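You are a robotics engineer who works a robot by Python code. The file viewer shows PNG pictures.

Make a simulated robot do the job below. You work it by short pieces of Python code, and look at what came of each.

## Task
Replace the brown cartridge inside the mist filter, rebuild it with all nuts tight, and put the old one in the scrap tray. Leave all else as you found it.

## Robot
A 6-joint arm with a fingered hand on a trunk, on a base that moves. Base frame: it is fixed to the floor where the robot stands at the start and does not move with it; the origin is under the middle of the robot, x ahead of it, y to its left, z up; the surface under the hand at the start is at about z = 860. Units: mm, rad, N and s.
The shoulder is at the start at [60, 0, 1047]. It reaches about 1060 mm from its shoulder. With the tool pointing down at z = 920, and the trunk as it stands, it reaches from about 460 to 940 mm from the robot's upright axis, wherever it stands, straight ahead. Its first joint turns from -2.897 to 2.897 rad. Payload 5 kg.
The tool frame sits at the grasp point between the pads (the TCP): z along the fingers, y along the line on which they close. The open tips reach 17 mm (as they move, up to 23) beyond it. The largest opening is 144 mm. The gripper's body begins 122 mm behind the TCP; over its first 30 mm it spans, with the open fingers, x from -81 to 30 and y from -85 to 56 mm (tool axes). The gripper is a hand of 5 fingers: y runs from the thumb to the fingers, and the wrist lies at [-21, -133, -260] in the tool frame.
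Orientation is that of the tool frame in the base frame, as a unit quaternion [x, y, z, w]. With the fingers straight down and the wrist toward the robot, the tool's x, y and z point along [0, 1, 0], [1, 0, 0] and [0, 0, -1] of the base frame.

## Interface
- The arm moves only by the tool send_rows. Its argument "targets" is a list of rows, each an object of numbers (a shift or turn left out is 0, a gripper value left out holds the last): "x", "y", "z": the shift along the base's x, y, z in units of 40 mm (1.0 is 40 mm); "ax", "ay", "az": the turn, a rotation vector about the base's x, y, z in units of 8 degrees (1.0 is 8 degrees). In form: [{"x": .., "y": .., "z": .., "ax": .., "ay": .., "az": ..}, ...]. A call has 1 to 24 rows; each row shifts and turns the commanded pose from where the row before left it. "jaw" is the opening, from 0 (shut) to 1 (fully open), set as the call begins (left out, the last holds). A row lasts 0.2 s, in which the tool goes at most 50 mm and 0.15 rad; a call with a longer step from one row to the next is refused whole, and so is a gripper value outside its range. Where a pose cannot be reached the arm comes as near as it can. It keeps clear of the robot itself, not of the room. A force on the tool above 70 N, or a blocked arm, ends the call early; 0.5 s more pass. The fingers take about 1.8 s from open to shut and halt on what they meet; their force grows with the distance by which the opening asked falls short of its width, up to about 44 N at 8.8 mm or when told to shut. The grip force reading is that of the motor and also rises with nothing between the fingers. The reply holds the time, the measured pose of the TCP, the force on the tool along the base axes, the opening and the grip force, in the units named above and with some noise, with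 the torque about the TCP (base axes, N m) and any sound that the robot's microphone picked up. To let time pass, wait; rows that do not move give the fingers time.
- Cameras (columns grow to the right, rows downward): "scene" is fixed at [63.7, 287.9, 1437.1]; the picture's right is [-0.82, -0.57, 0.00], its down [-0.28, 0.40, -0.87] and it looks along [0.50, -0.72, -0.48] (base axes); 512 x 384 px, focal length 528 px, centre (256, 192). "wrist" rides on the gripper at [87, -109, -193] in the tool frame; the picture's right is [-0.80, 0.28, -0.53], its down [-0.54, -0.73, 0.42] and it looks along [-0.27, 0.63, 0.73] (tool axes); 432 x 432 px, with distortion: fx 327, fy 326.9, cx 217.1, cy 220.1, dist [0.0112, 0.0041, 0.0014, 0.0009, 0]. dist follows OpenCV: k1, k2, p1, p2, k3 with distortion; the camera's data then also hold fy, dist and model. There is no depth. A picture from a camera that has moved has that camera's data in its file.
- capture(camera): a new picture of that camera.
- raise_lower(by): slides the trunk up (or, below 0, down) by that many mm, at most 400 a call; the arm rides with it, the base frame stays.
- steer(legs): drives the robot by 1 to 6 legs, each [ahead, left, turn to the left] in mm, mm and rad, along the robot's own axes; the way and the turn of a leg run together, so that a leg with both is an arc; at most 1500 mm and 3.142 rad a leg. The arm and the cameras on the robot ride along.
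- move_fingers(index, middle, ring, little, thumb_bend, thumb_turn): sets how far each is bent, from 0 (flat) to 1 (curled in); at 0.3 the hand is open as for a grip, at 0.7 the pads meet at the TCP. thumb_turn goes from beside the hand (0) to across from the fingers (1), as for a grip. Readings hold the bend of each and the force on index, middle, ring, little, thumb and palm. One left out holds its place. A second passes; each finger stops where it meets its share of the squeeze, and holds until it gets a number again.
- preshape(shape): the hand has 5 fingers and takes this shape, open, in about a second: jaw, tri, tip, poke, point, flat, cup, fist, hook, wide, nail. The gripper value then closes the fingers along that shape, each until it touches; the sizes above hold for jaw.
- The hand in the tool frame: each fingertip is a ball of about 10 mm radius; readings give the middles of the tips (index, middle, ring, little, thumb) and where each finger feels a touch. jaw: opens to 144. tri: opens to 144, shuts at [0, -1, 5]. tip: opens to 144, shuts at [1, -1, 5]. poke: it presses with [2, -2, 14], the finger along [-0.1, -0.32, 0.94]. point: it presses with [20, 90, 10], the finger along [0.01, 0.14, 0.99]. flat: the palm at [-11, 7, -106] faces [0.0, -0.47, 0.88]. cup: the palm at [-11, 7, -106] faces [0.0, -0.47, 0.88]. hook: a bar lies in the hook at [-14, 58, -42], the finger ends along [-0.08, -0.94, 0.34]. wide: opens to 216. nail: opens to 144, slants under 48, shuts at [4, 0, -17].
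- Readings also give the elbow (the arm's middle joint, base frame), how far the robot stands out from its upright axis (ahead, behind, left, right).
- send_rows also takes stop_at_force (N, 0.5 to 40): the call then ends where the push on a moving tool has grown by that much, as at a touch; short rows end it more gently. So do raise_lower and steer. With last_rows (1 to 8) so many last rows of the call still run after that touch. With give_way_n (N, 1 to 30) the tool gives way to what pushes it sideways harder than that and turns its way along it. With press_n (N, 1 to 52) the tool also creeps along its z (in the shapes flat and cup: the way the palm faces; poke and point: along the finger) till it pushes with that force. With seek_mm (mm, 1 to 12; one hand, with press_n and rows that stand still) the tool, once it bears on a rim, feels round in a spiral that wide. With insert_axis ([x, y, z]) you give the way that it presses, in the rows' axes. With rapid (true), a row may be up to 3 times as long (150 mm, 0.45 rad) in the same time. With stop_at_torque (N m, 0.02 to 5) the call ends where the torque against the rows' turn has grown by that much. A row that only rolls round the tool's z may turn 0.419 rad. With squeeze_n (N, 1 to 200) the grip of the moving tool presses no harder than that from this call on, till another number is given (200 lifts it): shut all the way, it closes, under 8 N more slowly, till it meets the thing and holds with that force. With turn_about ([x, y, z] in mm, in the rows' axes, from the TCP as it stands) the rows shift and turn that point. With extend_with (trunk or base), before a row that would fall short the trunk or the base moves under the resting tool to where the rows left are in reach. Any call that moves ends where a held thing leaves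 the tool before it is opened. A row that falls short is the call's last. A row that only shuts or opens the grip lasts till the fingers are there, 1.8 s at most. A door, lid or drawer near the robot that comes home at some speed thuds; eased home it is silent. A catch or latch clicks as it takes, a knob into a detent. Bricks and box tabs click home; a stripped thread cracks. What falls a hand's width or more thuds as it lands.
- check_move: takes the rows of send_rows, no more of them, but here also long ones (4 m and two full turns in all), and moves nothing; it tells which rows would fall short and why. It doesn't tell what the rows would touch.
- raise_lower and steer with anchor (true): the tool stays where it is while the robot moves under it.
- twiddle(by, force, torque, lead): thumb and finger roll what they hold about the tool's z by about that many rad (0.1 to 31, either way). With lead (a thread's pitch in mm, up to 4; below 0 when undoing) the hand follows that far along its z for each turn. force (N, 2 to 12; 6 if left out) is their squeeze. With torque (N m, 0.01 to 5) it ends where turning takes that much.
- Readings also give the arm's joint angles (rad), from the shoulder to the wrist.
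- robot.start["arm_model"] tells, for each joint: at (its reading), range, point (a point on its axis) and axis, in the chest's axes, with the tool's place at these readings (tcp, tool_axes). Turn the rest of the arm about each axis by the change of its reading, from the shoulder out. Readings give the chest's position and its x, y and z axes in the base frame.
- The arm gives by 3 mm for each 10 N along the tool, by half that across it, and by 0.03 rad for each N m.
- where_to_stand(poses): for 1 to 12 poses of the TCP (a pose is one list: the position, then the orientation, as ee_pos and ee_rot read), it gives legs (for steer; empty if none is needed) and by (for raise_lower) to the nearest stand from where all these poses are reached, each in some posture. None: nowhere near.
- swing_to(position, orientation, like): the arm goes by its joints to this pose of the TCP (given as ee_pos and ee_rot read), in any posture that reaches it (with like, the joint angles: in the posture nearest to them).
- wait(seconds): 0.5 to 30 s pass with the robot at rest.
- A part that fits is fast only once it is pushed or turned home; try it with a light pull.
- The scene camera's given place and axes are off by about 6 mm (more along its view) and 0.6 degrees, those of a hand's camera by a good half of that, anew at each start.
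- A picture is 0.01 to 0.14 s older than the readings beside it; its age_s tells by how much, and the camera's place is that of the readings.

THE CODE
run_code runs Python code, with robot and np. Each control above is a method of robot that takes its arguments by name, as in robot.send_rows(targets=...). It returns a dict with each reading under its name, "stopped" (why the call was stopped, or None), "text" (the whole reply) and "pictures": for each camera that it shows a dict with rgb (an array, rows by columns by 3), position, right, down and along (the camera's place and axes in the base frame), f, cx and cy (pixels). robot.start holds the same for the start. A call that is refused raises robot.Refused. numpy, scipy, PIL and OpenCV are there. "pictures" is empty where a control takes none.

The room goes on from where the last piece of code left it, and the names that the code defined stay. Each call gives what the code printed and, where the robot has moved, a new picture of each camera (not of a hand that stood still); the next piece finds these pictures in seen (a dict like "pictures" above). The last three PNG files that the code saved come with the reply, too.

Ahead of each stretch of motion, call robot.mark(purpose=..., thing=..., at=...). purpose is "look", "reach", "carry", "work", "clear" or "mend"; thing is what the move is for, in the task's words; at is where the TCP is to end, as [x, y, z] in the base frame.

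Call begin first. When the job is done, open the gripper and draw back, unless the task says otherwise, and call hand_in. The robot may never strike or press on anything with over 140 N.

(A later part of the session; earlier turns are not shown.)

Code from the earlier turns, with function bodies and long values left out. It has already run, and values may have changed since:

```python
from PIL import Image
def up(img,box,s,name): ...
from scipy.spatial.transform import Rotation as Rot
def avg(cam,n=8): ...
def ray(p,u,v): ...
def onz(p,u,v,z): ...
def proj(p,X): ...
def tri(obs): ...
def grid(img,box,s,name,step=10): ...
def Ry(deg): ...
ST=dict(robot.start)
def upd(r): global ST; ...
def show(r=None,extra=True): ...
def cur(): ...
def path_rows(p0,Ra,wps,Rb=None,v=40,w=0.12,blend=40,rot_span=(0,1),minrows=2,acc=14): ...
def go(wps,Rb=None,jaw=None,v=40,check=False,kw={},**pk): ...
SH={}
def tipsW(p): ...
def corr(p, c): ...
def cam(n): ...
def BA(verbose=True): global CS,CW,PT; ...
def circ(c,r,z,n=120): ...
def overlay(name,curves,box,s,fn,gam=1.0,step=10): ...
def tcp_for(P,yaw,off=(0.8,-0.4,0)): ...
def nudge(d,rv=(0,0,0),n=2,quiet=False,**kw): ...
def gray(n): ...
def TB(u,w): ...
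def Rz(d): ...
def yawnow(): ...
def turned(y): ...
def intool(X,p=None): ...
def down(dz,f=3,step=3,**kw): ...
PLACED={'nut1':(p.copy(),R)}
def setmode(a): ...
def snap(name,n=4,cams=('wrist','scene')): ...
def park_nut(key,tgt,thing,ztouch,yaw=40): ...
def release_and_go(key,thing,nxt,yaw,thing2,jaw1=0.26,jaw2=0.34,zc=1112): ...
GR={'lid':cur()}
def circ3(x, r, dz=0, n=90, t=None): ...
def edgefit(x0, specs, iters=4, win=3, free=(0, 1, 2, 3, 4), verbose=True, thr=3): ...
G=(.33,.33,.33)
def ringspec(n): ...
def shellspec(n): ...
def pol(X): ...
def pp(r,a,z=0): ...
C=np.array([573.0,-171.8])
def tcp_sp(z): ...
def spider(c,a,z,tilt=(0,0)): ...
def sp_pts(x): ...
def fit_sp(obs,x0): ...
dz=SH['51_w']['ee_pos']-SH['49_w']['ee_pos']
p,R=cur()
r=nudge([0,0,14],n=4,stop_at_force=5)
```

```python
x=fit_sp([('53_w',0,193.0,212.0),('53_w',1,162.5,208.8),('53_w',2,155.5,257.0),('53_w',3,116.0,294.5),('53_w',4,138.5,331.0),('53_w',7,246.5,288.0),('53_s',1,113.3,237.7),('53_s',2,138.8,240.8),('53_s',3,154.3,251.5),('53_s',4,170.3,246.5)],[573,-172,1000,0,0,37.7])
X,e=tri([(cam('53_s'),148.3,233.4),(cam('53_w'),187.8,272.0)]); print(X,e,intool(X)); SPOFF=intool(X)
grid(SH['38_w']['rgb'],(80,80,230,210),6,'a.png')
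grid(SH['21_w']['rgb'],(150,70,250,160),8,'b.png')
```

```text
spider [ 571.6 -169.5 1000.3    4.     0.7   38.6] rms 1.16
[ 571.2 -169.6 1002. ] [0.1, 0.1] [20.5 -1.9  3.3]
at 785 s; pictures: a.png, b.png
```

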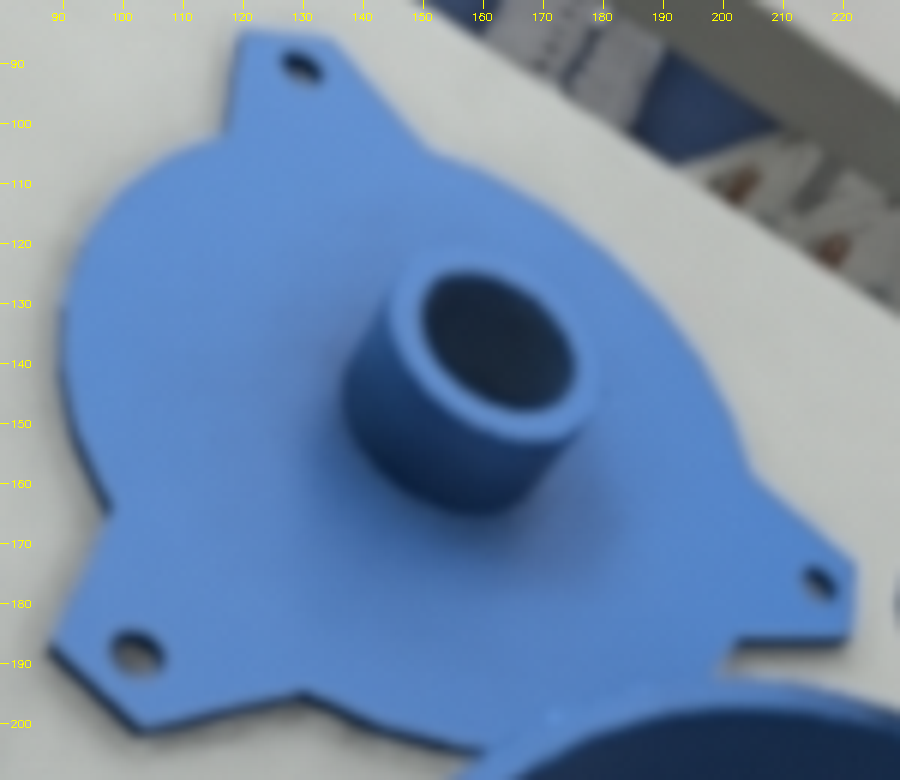

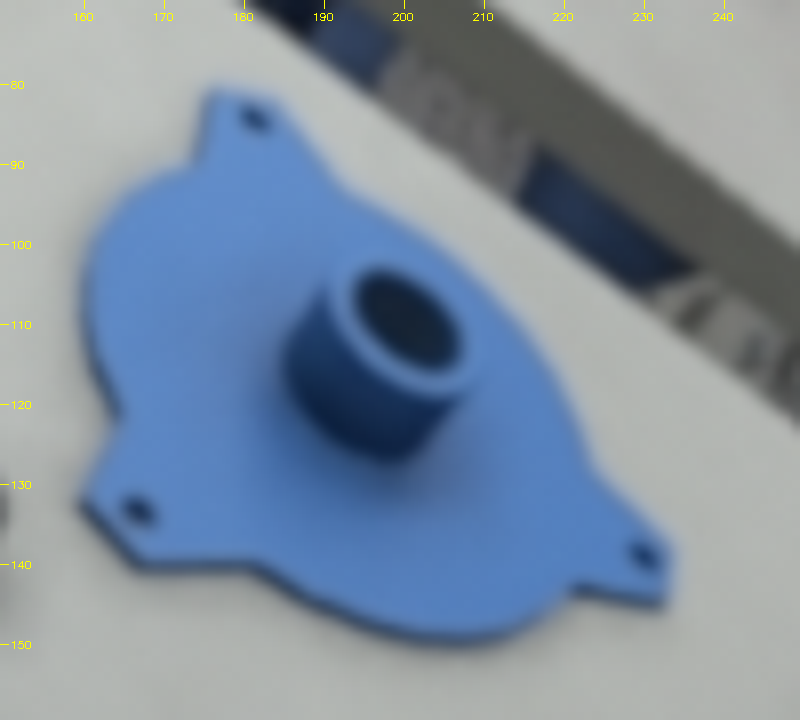

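```python
SPG,e=tri([(cam('38_w'),162.5,136.0),(cam('21_w'),200.5,109.3)]); print(SPG,e,onz(cam('38_w'),162.5,136.0,893))
LIDH=[onz(cam('38_w'),u,v,868) for u,v in [(129.8,90.4),(102.3,188.0),(216.0,176.4)]]; print(LIDH,np.mean(LIDH,0),[np.degrees(np.arctan2(*(h-np.mean(LIDH,0))[[1,0]])) for h in LIDH])
SPG=np.array([705.3,253.2,893])
p,R=cur()
Rs=Rz(50-7.8)*Rot.from_rotvec(np.radians(-2.5)*np.array([.99,.13,0]))*R
t=tcp_for([SPG[0],SPG[1],915],Rs,SPOFF); print(t)
robot.mark(purpose='carry',thing='orange cartridge clamp',at=[t[0],t[1],899])
go([[p[0],p[1],1115],[t[0],t[1],1085],t],Rs,v=34,blend=45,rot_span=(0.2,0.75),acc=10)
snap('54',4,('wrist',))
p,R=cur()
overlay('54_w',[circ(SPG,21.5,893,40),[p+R.apply(SPOFF)],tipsW(SH['54_w'])[[0,4]],LIDH],(60,160,280,400),5,'a.png',gam=0.8)
```

```text
[708.2 257.2 889.1] [0.6, 0.6] [705.6 253.8 893. ]
[array([679.5, 335.5, 868. ]), array([645.8, 188.3, 868. ]), array([790.7, 233.4, 868. ])] [705.3 252.4 868. ] [np.float64(107.27279858295383), np.float64(-132.8951801044435), np.float64(-12.548187148401817)]
[722.3 241.3 917.1]
t 791.1 pos [723.4, 239.4, 915.2] ypr [49.8  1.6  3.7] F [0.7, 0.7, -0.5] T [0.0, 0.0, 0.02] w 32.9 ff 26.5 stop None
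   fingers [23.5, 0.1, 0.0, 0.0, 23.7, 0.1] tips [[2.6, 24.9, 6.6], [-12.9, -2.8, -83.6], [-36.2, -6.1, -92.3], [-51.1, -8.2, -100.2], [4.3, -28.1, 4.0]] q [-0.176, 0.576, 0.0, 1.468, 0.522, 0.834, -1.372]
at 791 s; pictures: scene, wrist, a.png
```

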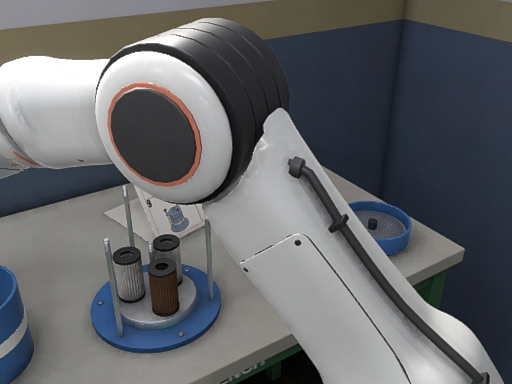

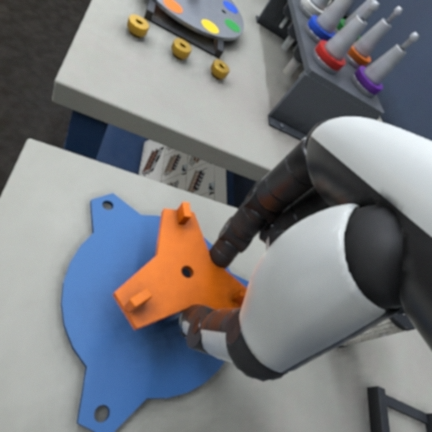

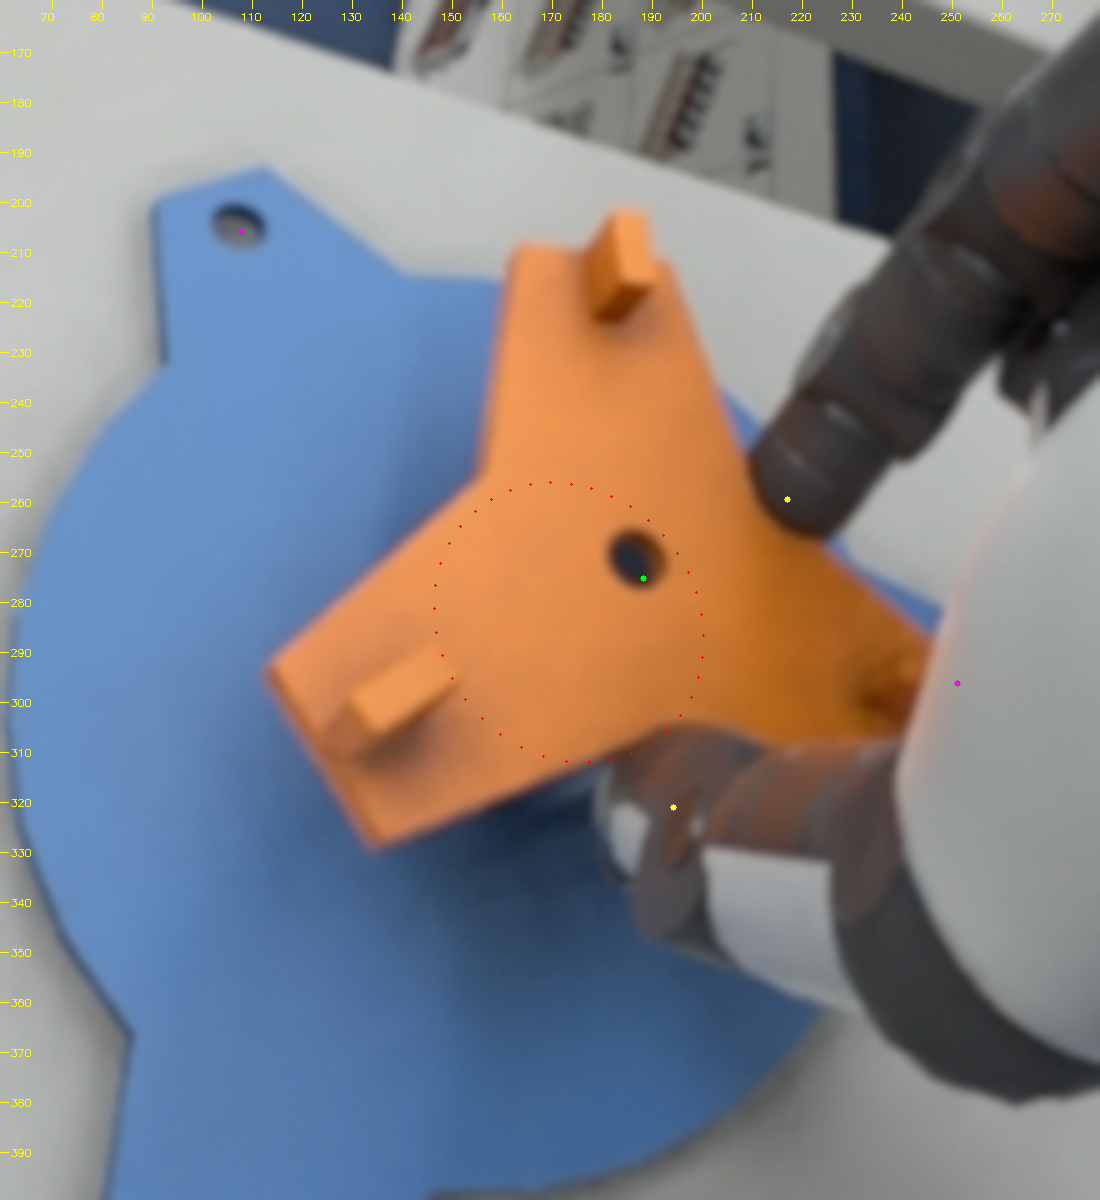

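```python
nudge([1.3,-1.1,-8],n=2,quiet=True,stop_at_force=3)
r=down(12,2.5,2); print(r['touch'])
snap('55',4,('wrist',))
up(SH['55_w']['rgb'],(60,160,280,400),5,'a.png')
```

```text
t 794.0 pos [725.2, 239.4, 899.0] ypr [49.9  1.5  3.9] F [-0.2, 0.2, 0.1] T [-0.02, -0.02, -0.02] w 33.1 ff 25.9 stop stopped in row 6: the force on the tool changed by as much as was asked; the commanded pose now lies on the row's line, as far along as the tool got
   fingers [24.2, 0.0, 0.0, 0.0, 24.2, 0.1] tips [[2.6, 24.9, 6.6], [-12.9, -2.8, -83.6], [-36.2, -6.1, -92.3], [-51.1, -8.2, -100.2], [1.5, -28.4, 3.7]] q [-0.173, 0.599, 0.0, 1.473, 0.553, 0.81, -1.398]
[[4.3, 18.1, 5.6], None, None, None, [3.0, -20.0, 4.2]]
at 794 s; pictures: scene, wrist, a.png
```

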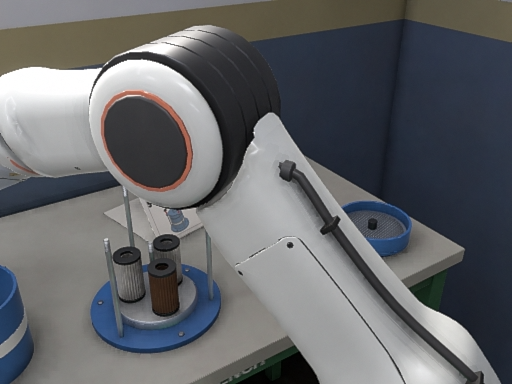

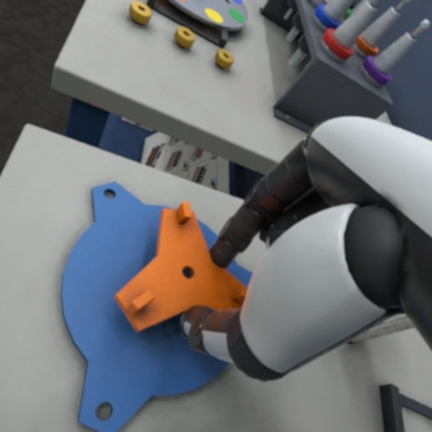

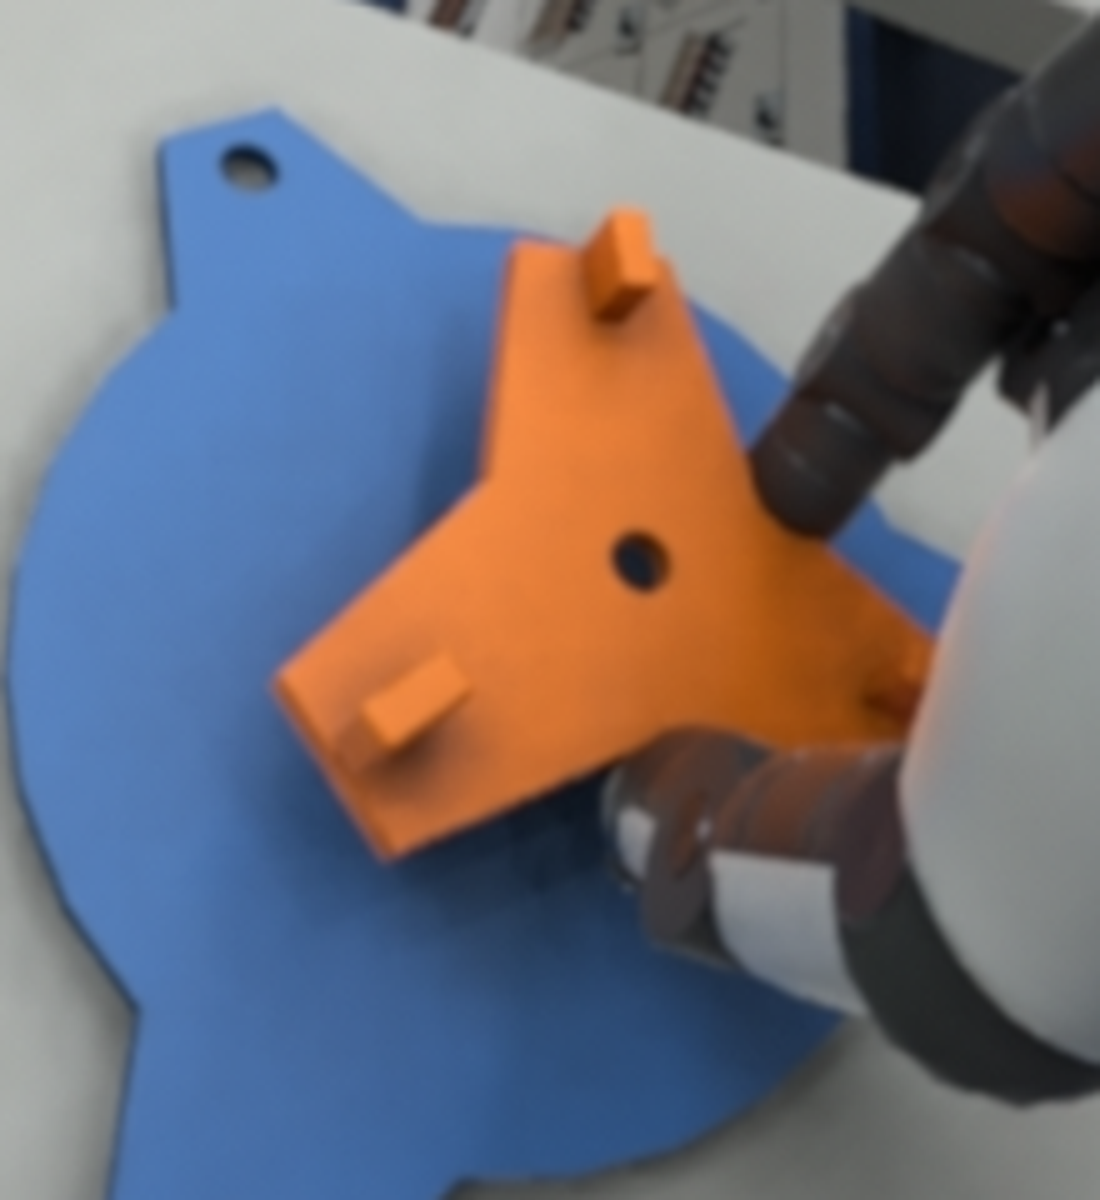

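```python
p,R=cur(); PLACED['spider']=(p.copy(),R)
robot.mark(purpose='clear',thing='orange cartridge clamp',at=[p[0],p[1],p[2]+40])
nudge([0,0,0],n=1,jaw=0.42); snap('56',8)
def cartspec(n,a=(0,360)): return [(n,20,0,a,1,G)]
CART={}
for k,a in (('N',157.7),('L',37.7),('R',-82.3)):
    c=pp(38.5,a,965)
    CART[k]=edgefit([c[0],c[1],965,0,0],[('56_s',20,0,(-130,50),1,G),('56_s',8.7,0,(0,360),0,G)],free=(0,1),win=2)
    print(k,pol(CART[k]))
cv=[]
for k in CART: cv+=[circ(CART[k],20,965,36),circ(CART[k],8.7,965,18)]
overlay('56_s',cv+[circ(CART['N'],20,885,36)],(100,220,210,340),9,'a.png',gam=.7)
up(SH['56_w']['rgb'],(60,160,280,400),4,'b.png')
```

```text
t 795.7 pos [725.0, 238.9, 899.2] ypr [49.9  1.5  3.9] F [-1.1, 0.9, 0.5] T [0.02, 0.01, -0.01] w 60.6 ff 0.0 stop None
   fingers [0.1, 0.0, 0.1, 0.0, 0.0, 0.0] tips [[0.6, 40.1, 5.0], [-12.9, -5.4, -66.8], [-34.9, -8.6, -79.6], [-51.4, -11.0, -88.6], [-0.4, -40.4, 3.6]] q [-0.173, 0.597, 0.0, 1.477, 0.553, 0.808, -1.4]
fit [536.7, -156.3, 965.0, 0.0, 0.0] n [43, 90] med 0.4
N [ 39.4 156.9 965. ]
fit [602.4, -148.6, 965.0, 0.0, 0.0] n [45, 55] med 0.28
L [ 37.4  38.2 965. ]
fit [577.6, -209.5, 965.0, 0.0, 0.0] n [45, 64] med 0.44
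R [ 38.  -83.1 965. ]
at 796 s; pictures: scene, wrist, a.png, b.png
```

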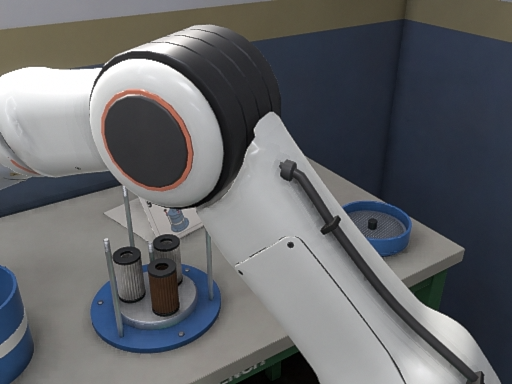

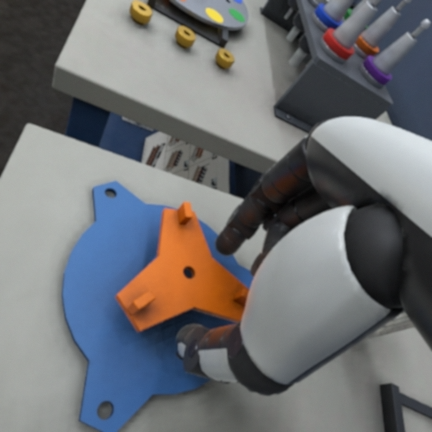

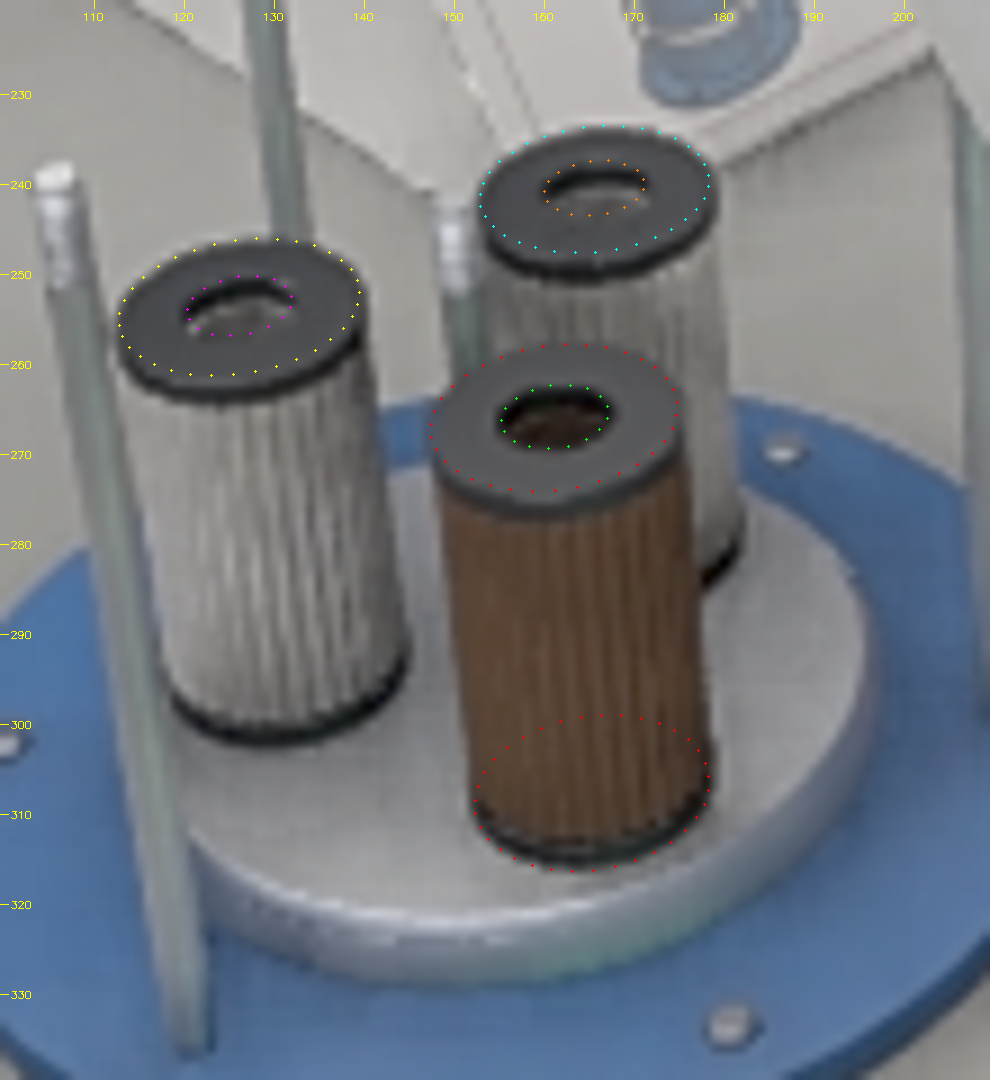

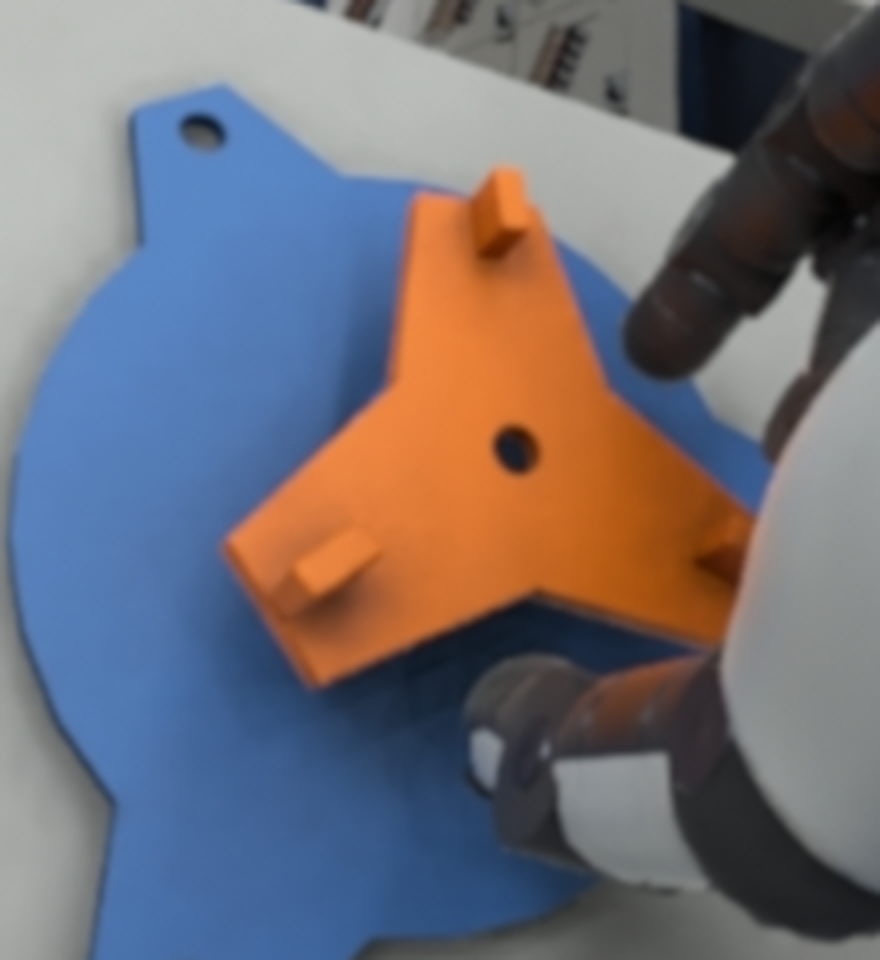

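```python
CN=np.array([537.2,-156.8])
p,R=cur()
t=tcp_for([CN[0],CN[1],990],38,(0.3,-0.4,0))
robot.mark(purpose='reach',thing='brown cartridge',at=[t[0],t[1],962])
go([[p[0],p[1],1060],[t[0]+20,t[1]+50,1125],[t[0],t[1],1120],[t[0],t[1],1050]],38,blend=50,rot_span=(0.2,0.8))
go(t,38,jaw=0.38,v=16,kw=dict(squeeze_n=14))
snap('57',4)
cv=[circ(CN,20,965,36),circ(CN,8.7,965,18),circ(CART['L'],20,965,36),tipsW(SH['57_w'])[[0,4]]]
overlay('57_w',cv,(90,200,290,400),5,'a.png',gam=0.7)
overlay('57_s',cv,(95,170,225,290),8,'b.png',gam=0.7)
```

```text
t 800.7 pos [538.2, -156.3, 1050.1] ypr [38.2  0.1  0.1] F [-0.4, -0.6, -0.5] T [0.01, 0.0, -0.03] w 60.6 ff 0.1 stop None
   fingers [0.0, 0.0, 0.0, 0.0, 0.1, 0.0] tips [[0.6, 40.1, 5.0], [-12.9, -5.4, -66.8], [-34.9, -10.1, -79.1], [-51.3, -10.7, -87.9], [-0.4, -40.4, 3.6]] q [0.586, 0.061, 0.0, 1.819, 0.305, 1.34, -1.888]
t 802.1 pos [536.9, -158.0, 989.4] ypr [38.2  0.2  0.1] F [-0.1, -0.7, -0.4] T [-0.01, -0.01, -0.02] w 55.9 ff 0.1 stop None
   fingers [0.0, 0.0, 0.1, 0.0, 0.0, 0.0] tips [[0.4, 38.5, 5.0], [-12.0, -5.8, -67.0], [-34.7, -9.9, -78.2], [-51.3, -11.9, -88.5], [-0.2, -38.5, 4.9]] q [0.59, 0.108, 0.0, 1.915, 0.4, 1.21, -1.951]
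at 802 s; pictures: scene, wrist, a.png, b.png
```

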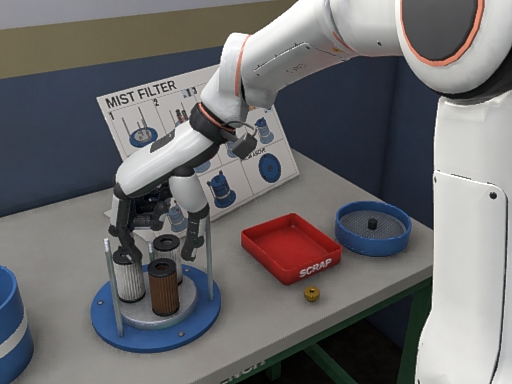

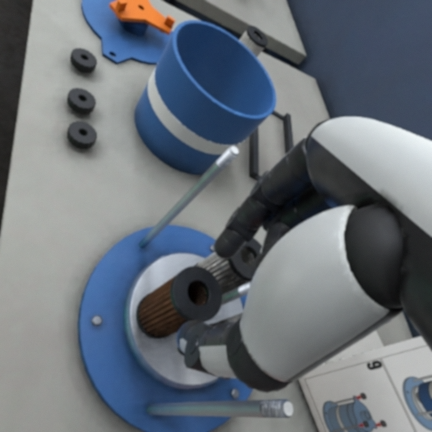

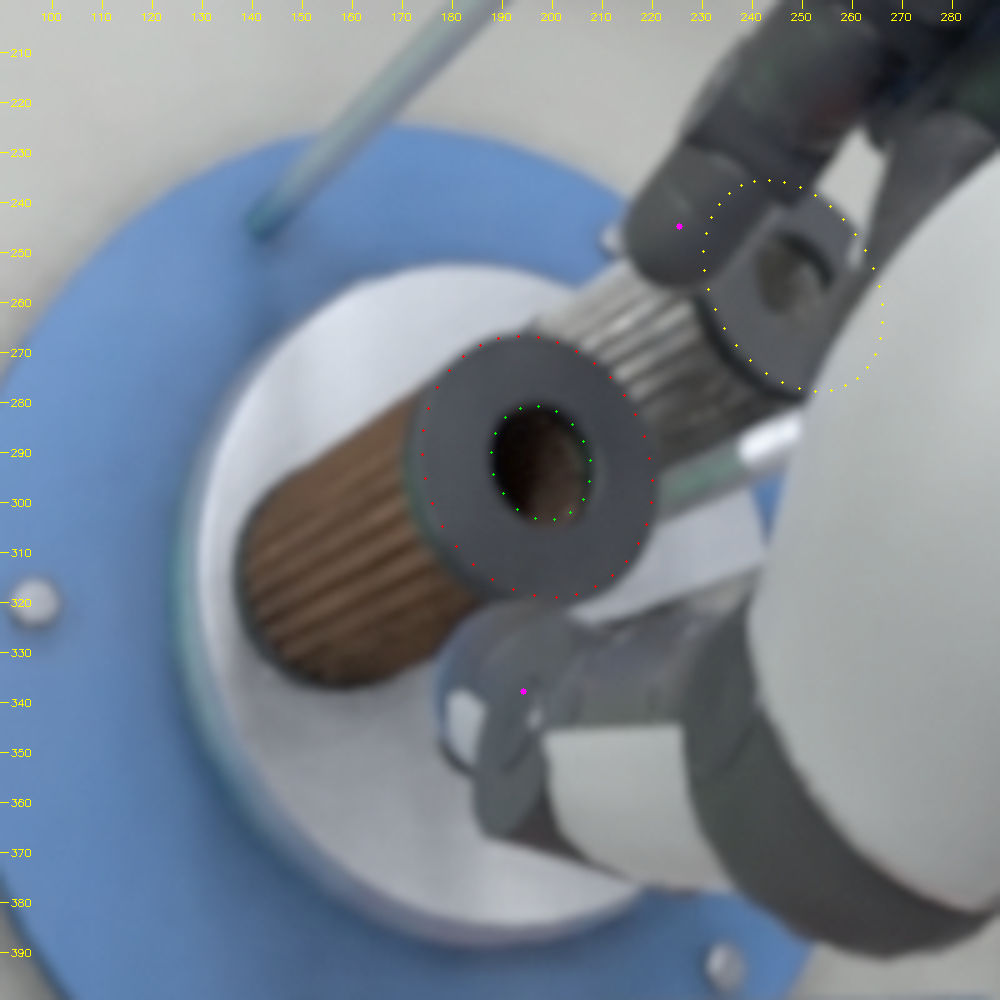

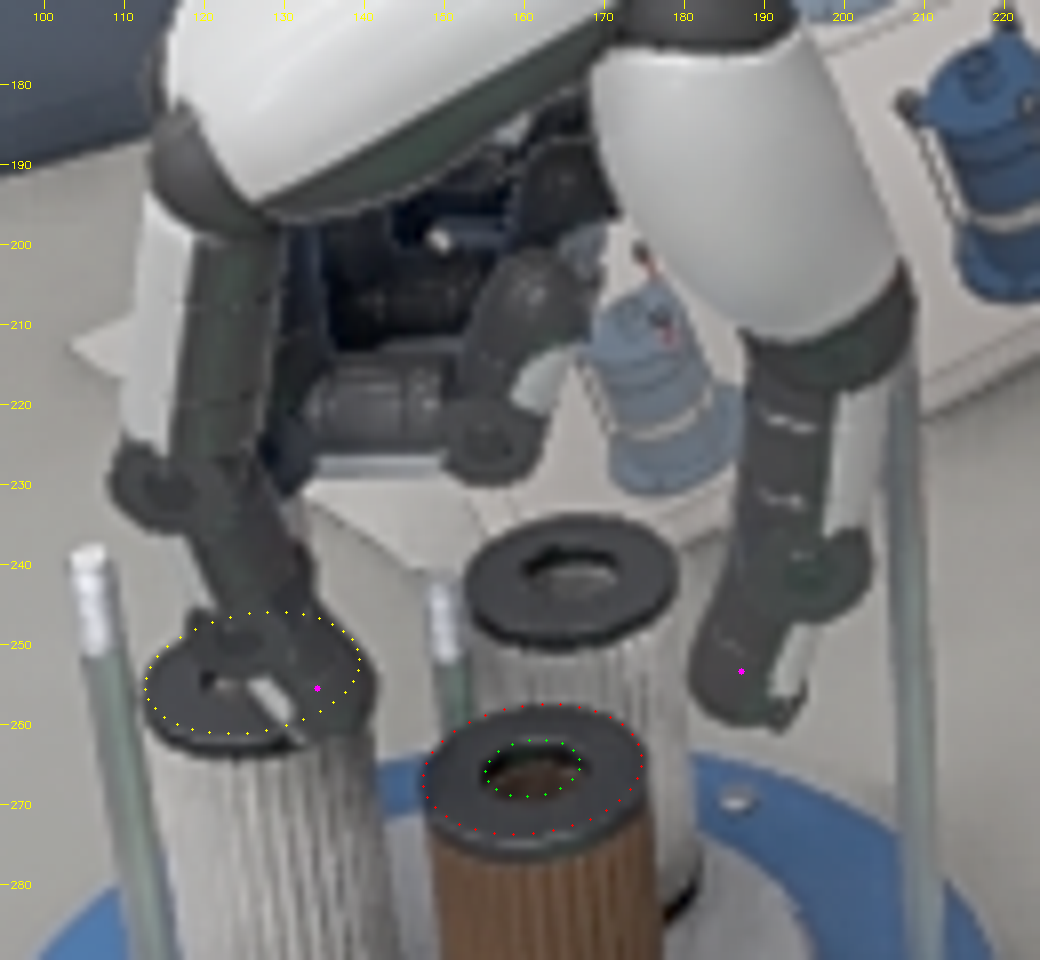

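```python
go(tcp_for([CN[0],CN[1],961],38,(0.3,-0.4,0)),38,v=10,kw=dict(stop_at_force=4))
if not ST['stopped']:
    r=nudge([0,0,0],n=1,jaw=0.0,squeeze_n=14); print(r['touch'])
    GR['cart']=cur(); snap('58',4)
    robot.mark(purpose='carry',thing='brown cartridge',at=[475,-420,945])
    r=nudge([0,0,30],n=8,stop_at_force=9); print(r['touch'])
snap('59',6)
grid((255*(SH['59_s']['rgb']/255.)**.7).astype(np.uint8),(100,200,220,340),8,'a.png')
grid((255*(SH['59_w']['rgb']/255.)**.7).astype(np.uint8),(90,220,270,400),6,'b.png')
```

```text
t 803.6 pos [537.3, -156.7, 961.3] ypr [37.8 -0.5  0. ] F [0.1, 0.0, 0.1] T [0.0, -0.02, -0.02] w 55.9 ff 0.0 stop None
   fingers [0.1, 0.1, 0.0, 0.1, 0.1, 0.0] tips [[0.4, 38.5, 5.0], [-12.0, -5.8, -67.0], [-34.7, -9.9, -78.2], [-51.3, -11.9, -88.5], [-0.2, -38.5, 4.9]] q [0.586, 0.129, 0.0, 1.965, 0.466, 1.133, -1.984]
t 805.3 pos [537.3, -156.7, 961.6] ypr [37.8 -0.6  0.1] F [0.0, 0.5, 0.1] T [0.01, 0.03, 0.02] w 37.9 ff 14.3 stop None
   fingers [11.9, 0.0, 0.0, 0.0, 12.0, 0.0] tips [[0.2, 28.3, 5.7], [-12.5, -5.9, -76.0], [-35.7, -9.2, -85.3], [-50.8, -9.7, -95.3], [0.0, -30.8, 4.1]] q [0.586, 0.129, 0.0, 1.965, 0.466, 1.133, -1.984]
[[-1.6, 20.9, 6.5], None, None, None, [-2.2, -21.2, 3.9]]
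t 807.4 pos [538.4, -156.1, 992.0] ypr [37.8 -0.6  0.1] F [0.3, -0.1, 0.2] T [0.02, 0.02, 0.01] w 37.8 ff 13.9 stop None
   fingers [11.9, 0.0, 0.0, 0.0, 11.9, 0.1] tips [[0.2, 28.3, 5.7], [-12.8, -4.3, -83.1], [-35.4, -7.4, -93.1], [-52.0, -7.8, -98.9], [0.0, -30.8, 4.1]] q [0.588, 0.096, 0.0, 1.923, 0.412, 1.197, -1.946]
[[-2.6, 21.1, 5.8], None, None, None, [-1.6, -22.1, 4.0]]
at 807 s; pictures: scene, wrist, a.png, b.png
```

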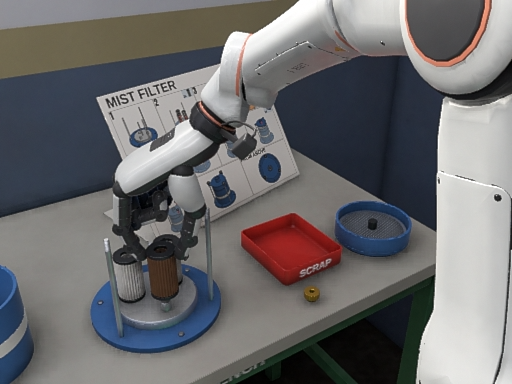

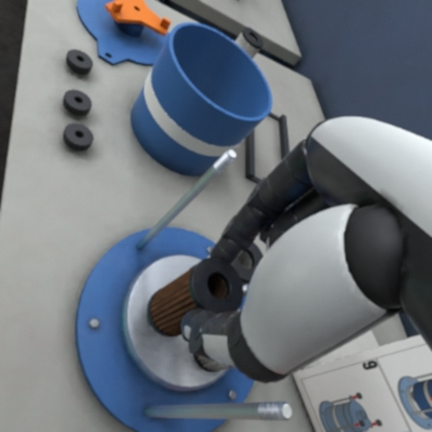

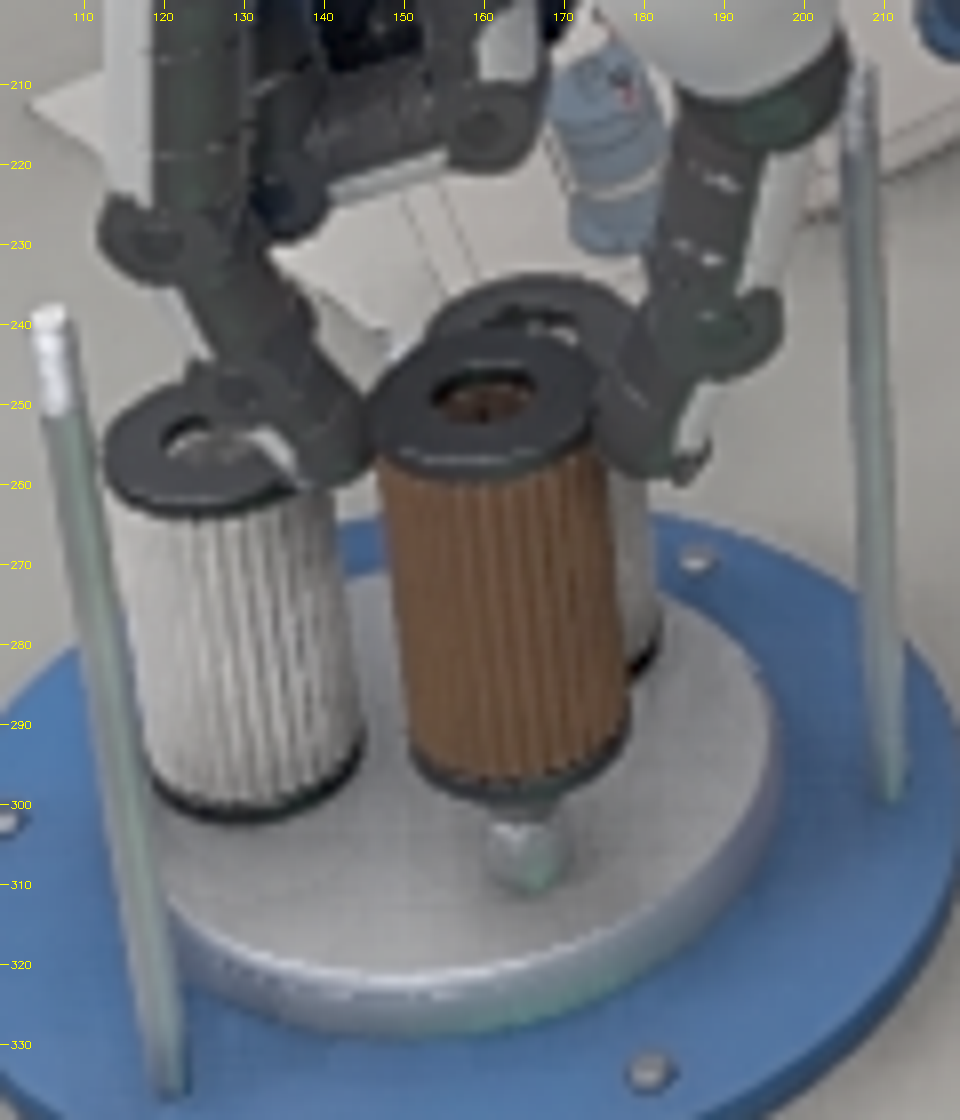

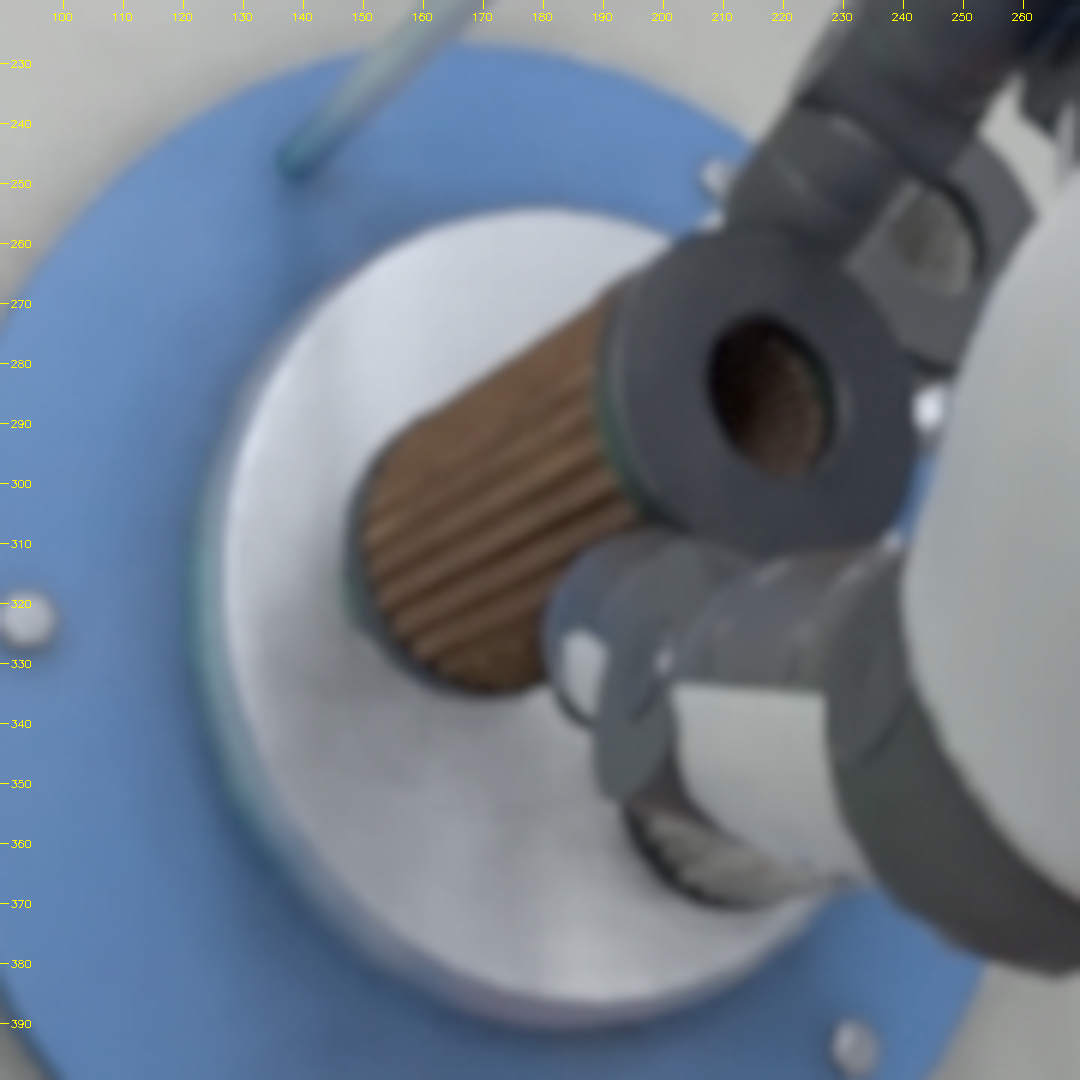

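```python
tc=[onz(cam('56_s' if False else '53_s'),u,v,885) for u,v in [(286,271),(341.5,249),(241,233),(294,213)]]; print(tc); TRAY=np.mean(tc,0); print(TRAY)
p,R=cur()
robot.mark(purpose='carry',thing='brown cartridge',at=[TRAY[0],TRAY[1],940])
go([[p[0],p[1],1160],[TRAY[0],TRAY[1],1150],[TRAY[0],TRAY[1],955]],turned(10),blend=35,rot_span=(0.25,0.75))
if not ST['stopped']: down(22,2.5,2.5)
snap('60',8)
grid((255*(SH['60_s']['rgb']/255.)**.7).astype(np.uint8),(100,220,220,340),8,'a.png')
```

```text
[array([ 431.6, -342.6,  885. ]), array([ 383.1, -456.3,  885. ]), array([ 564.3, -394.4,  885. ]), array([ 519.6, -516. ,  885. ])]
[ 474.6 -427.3  885. ]
t 811.8 pos [475.8, -429.5, 956.2] ypr [ 9.8 -0.2 -0.1] F [-0.1, 0.1, -0.9] T [-0.01, -0.02, 0.01] w 38.3 ff 5.8 stop None
   fingers [5.6, 0.0, 0.0, 0.1, 5.5, 0.1] tips [[0.2, 27.9, 5.2], [-11.5, -2.9, -84.6], [-35.0, -7.3, -92.9], [-52.0, -7.8, -98.9], [-0.2, -31.0, 4.3]] q [1.026, 0.375, 0.0, 1.649, 0.419, 1.161, -1.894]
t 813.9 pos [474.4, -429.1, 941.3] ypr [ 9.8 -0.  -0.2] F [-0.1, 0.4, -0.1] T [0.01, 0.0, 0.0] w 38.4 ff 8.4 stop stopped in row 8: the force on the tool changed by as much as was asked; the commanded pose now lies on the row's line, as far along as the tool got
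   fingers [7.1, 0.0, 0.0, 0.0, 7.4, 0.1] tips [[0.2, 27.9, 5.2], [-11.5, -2.9, -84.6], [-35.0, -7.3, -92.9], [-52.0, -7.8, -98.9], [0.8, -30.2, 3.8]] q [1.026, 0.387, 0.0, 1.669, 0.442, 1.133, -1.911]
at 814 s; pictures: scene, wrist, a.png
```

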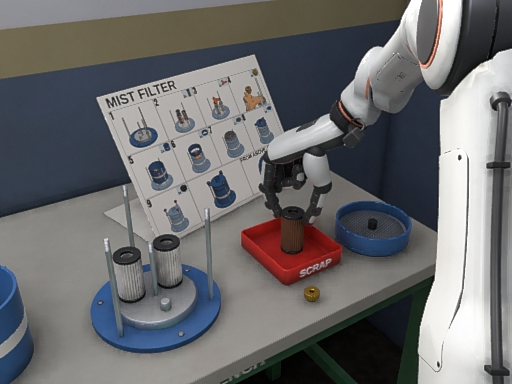

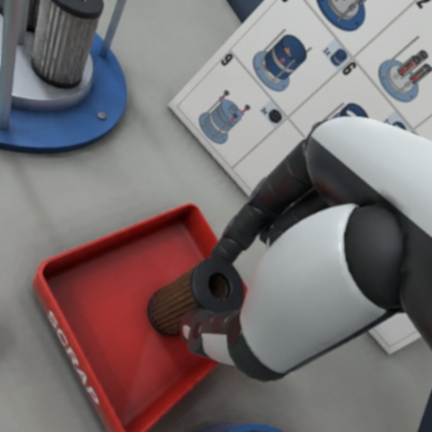

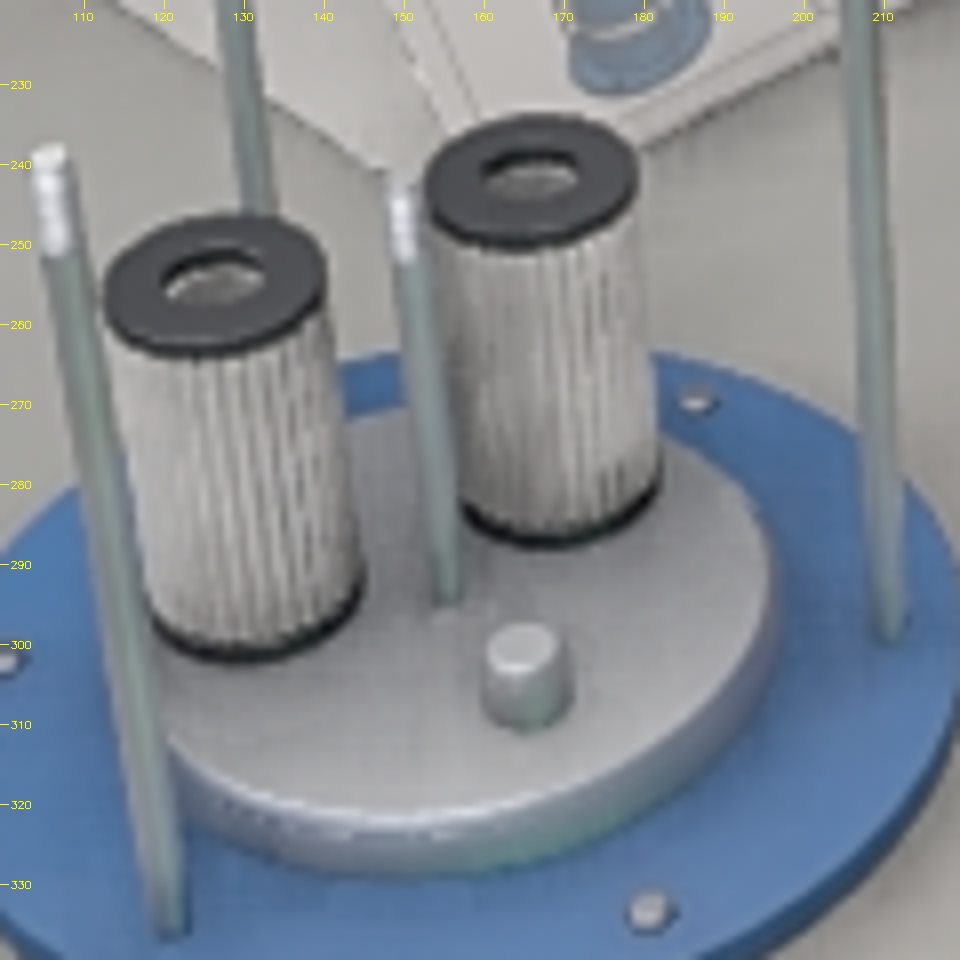

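```python
p,R=cur()
robot.mark(purpose='clear',thing='brown cartridge',at=[p[0],p[1],p[2]+60])
nudge([0,0,0],n=1,jaw=0.42)
ims=[]
for n,(u,v) in (('1_w',(210,127)),('16_w',(207,82)),('18_w',(226,63)),('13_w',(76,20)),('57_w',(254,40)),('15_w',(268,110))):
    u0=max(0,u-30);v0=max(0,v-25)
    grid((255*(SH[n]['rgb']/255.)**.7).astype(np.uint8),(u0,v0,u0+60,v0+60),7,'t.png'); ims.append(np.array(Image.open('t.png')))
Image.fromarray(np.vstack([np.hstack(ims[:3]),np.hstack(ims[3:])])).save('a.png')
import os; os.remove('t.png')
```

```text
t 815.6 pos [474.5, -429.1, 941.4] ypr [ 9.8 -0.2 -0.1] F [-0.4, -0.4, 0.1] T [0.05, -0.02, -0.01] w 59.6 ff 0.1 stop None
   fingers [0.0, 0.0, 0.0, 0.0, 0.0, 0.0] tips [[0.4, 39.7, 6.2], [-12.1, -5.0, -67.0], [-35.3, -9.3, -79.6], [-51.9, -10.8, -88.0], [0.1, -41.6, 4.8]] q [1.026, 0.387, 0.0, 1.669, 0.442, 1.133, -1.911]
at 816 s; pictures: scene, wrist, a.png
```

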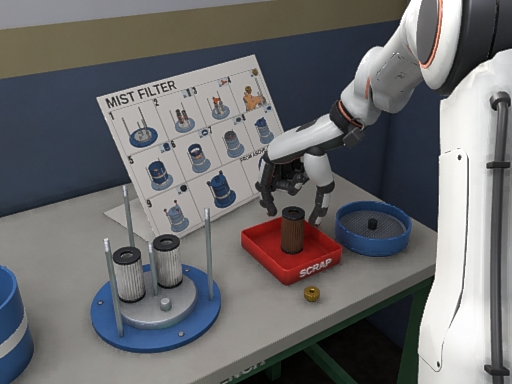

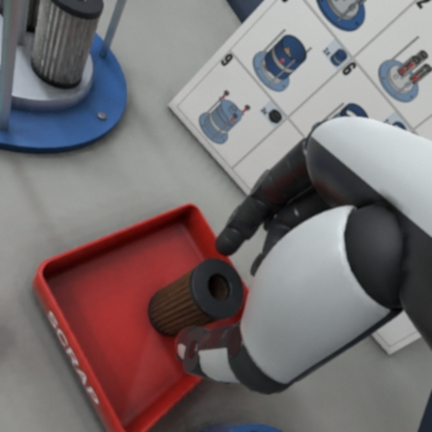

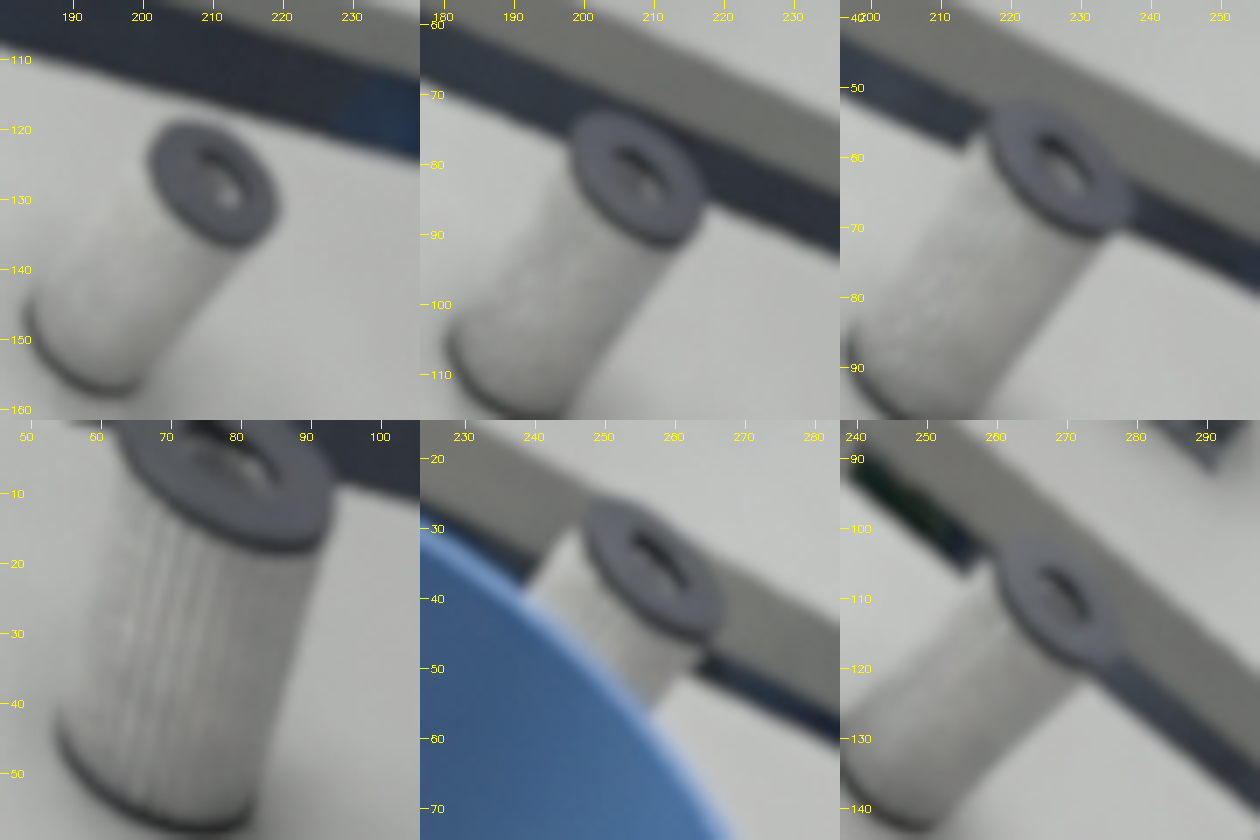

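```python
ob=[('1_w',210.4,127.2),('16_w',207.7,81.3),('18_w',227.2,61.0),('13_w',78.8,4.5),('57_w',257.0,35.0),('15_w',269.2,109.8)]
X,e=tri([(cam(n),u,v) for n,u,v in ob]); print(X,e)
print([onz(cam(n),u,v,941) for n,u,v in ob])
NC=X
p,R=cur()
go([[p[0],p[1],1120],[620,-130,1140],[NC[0],NC[1],1080],[NC[0],NC[1],937]],40,blend=70,rot_span=(0.2,0.8),v=50,acc=25,check=True)
print(robot.where_to_stand(poses=[[NC[0],NC[1],937]+list(Ry(40).as_quat()),[NC[0],NC[1],1100]+list(Ry(40).as_quat())])['text'])
```

```text
[886.9 184.9 938.6] [0.7, 0.3, 0.9, 1.0, 1.2, 0.4]
[array([883.2, 182.6, 941. ]), array([884.2, 182.8, 941. ]), array([881.7, 181.6, 941. ]), array([885.1, 181.9, 941. ]), array([883.2, 183.3, 941. ]), array([884.4, 181.1, 941. ])]
23 rows
would fall short: row 19, 20 (row 19: the arm is stretched; short by 13.0 mm and 0.0 rad; another posture of the arm reaches the last pose; with extend_with the robot looks for a place from which the rows are in reach)
fingertips at the last pose, as now bent (base frame): [[917.0, 212.0, 931.0], [890.0, 173.0, 1004.0], [901.0, 153.0, 1017.0], [911.0, 139.0, 1025.0], [854.0, 159.0, 933.0]]
legs: [[225.0, 75.0, 0.0]]
by: 0.0
at 816 s; pictures: scene, wrist
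```

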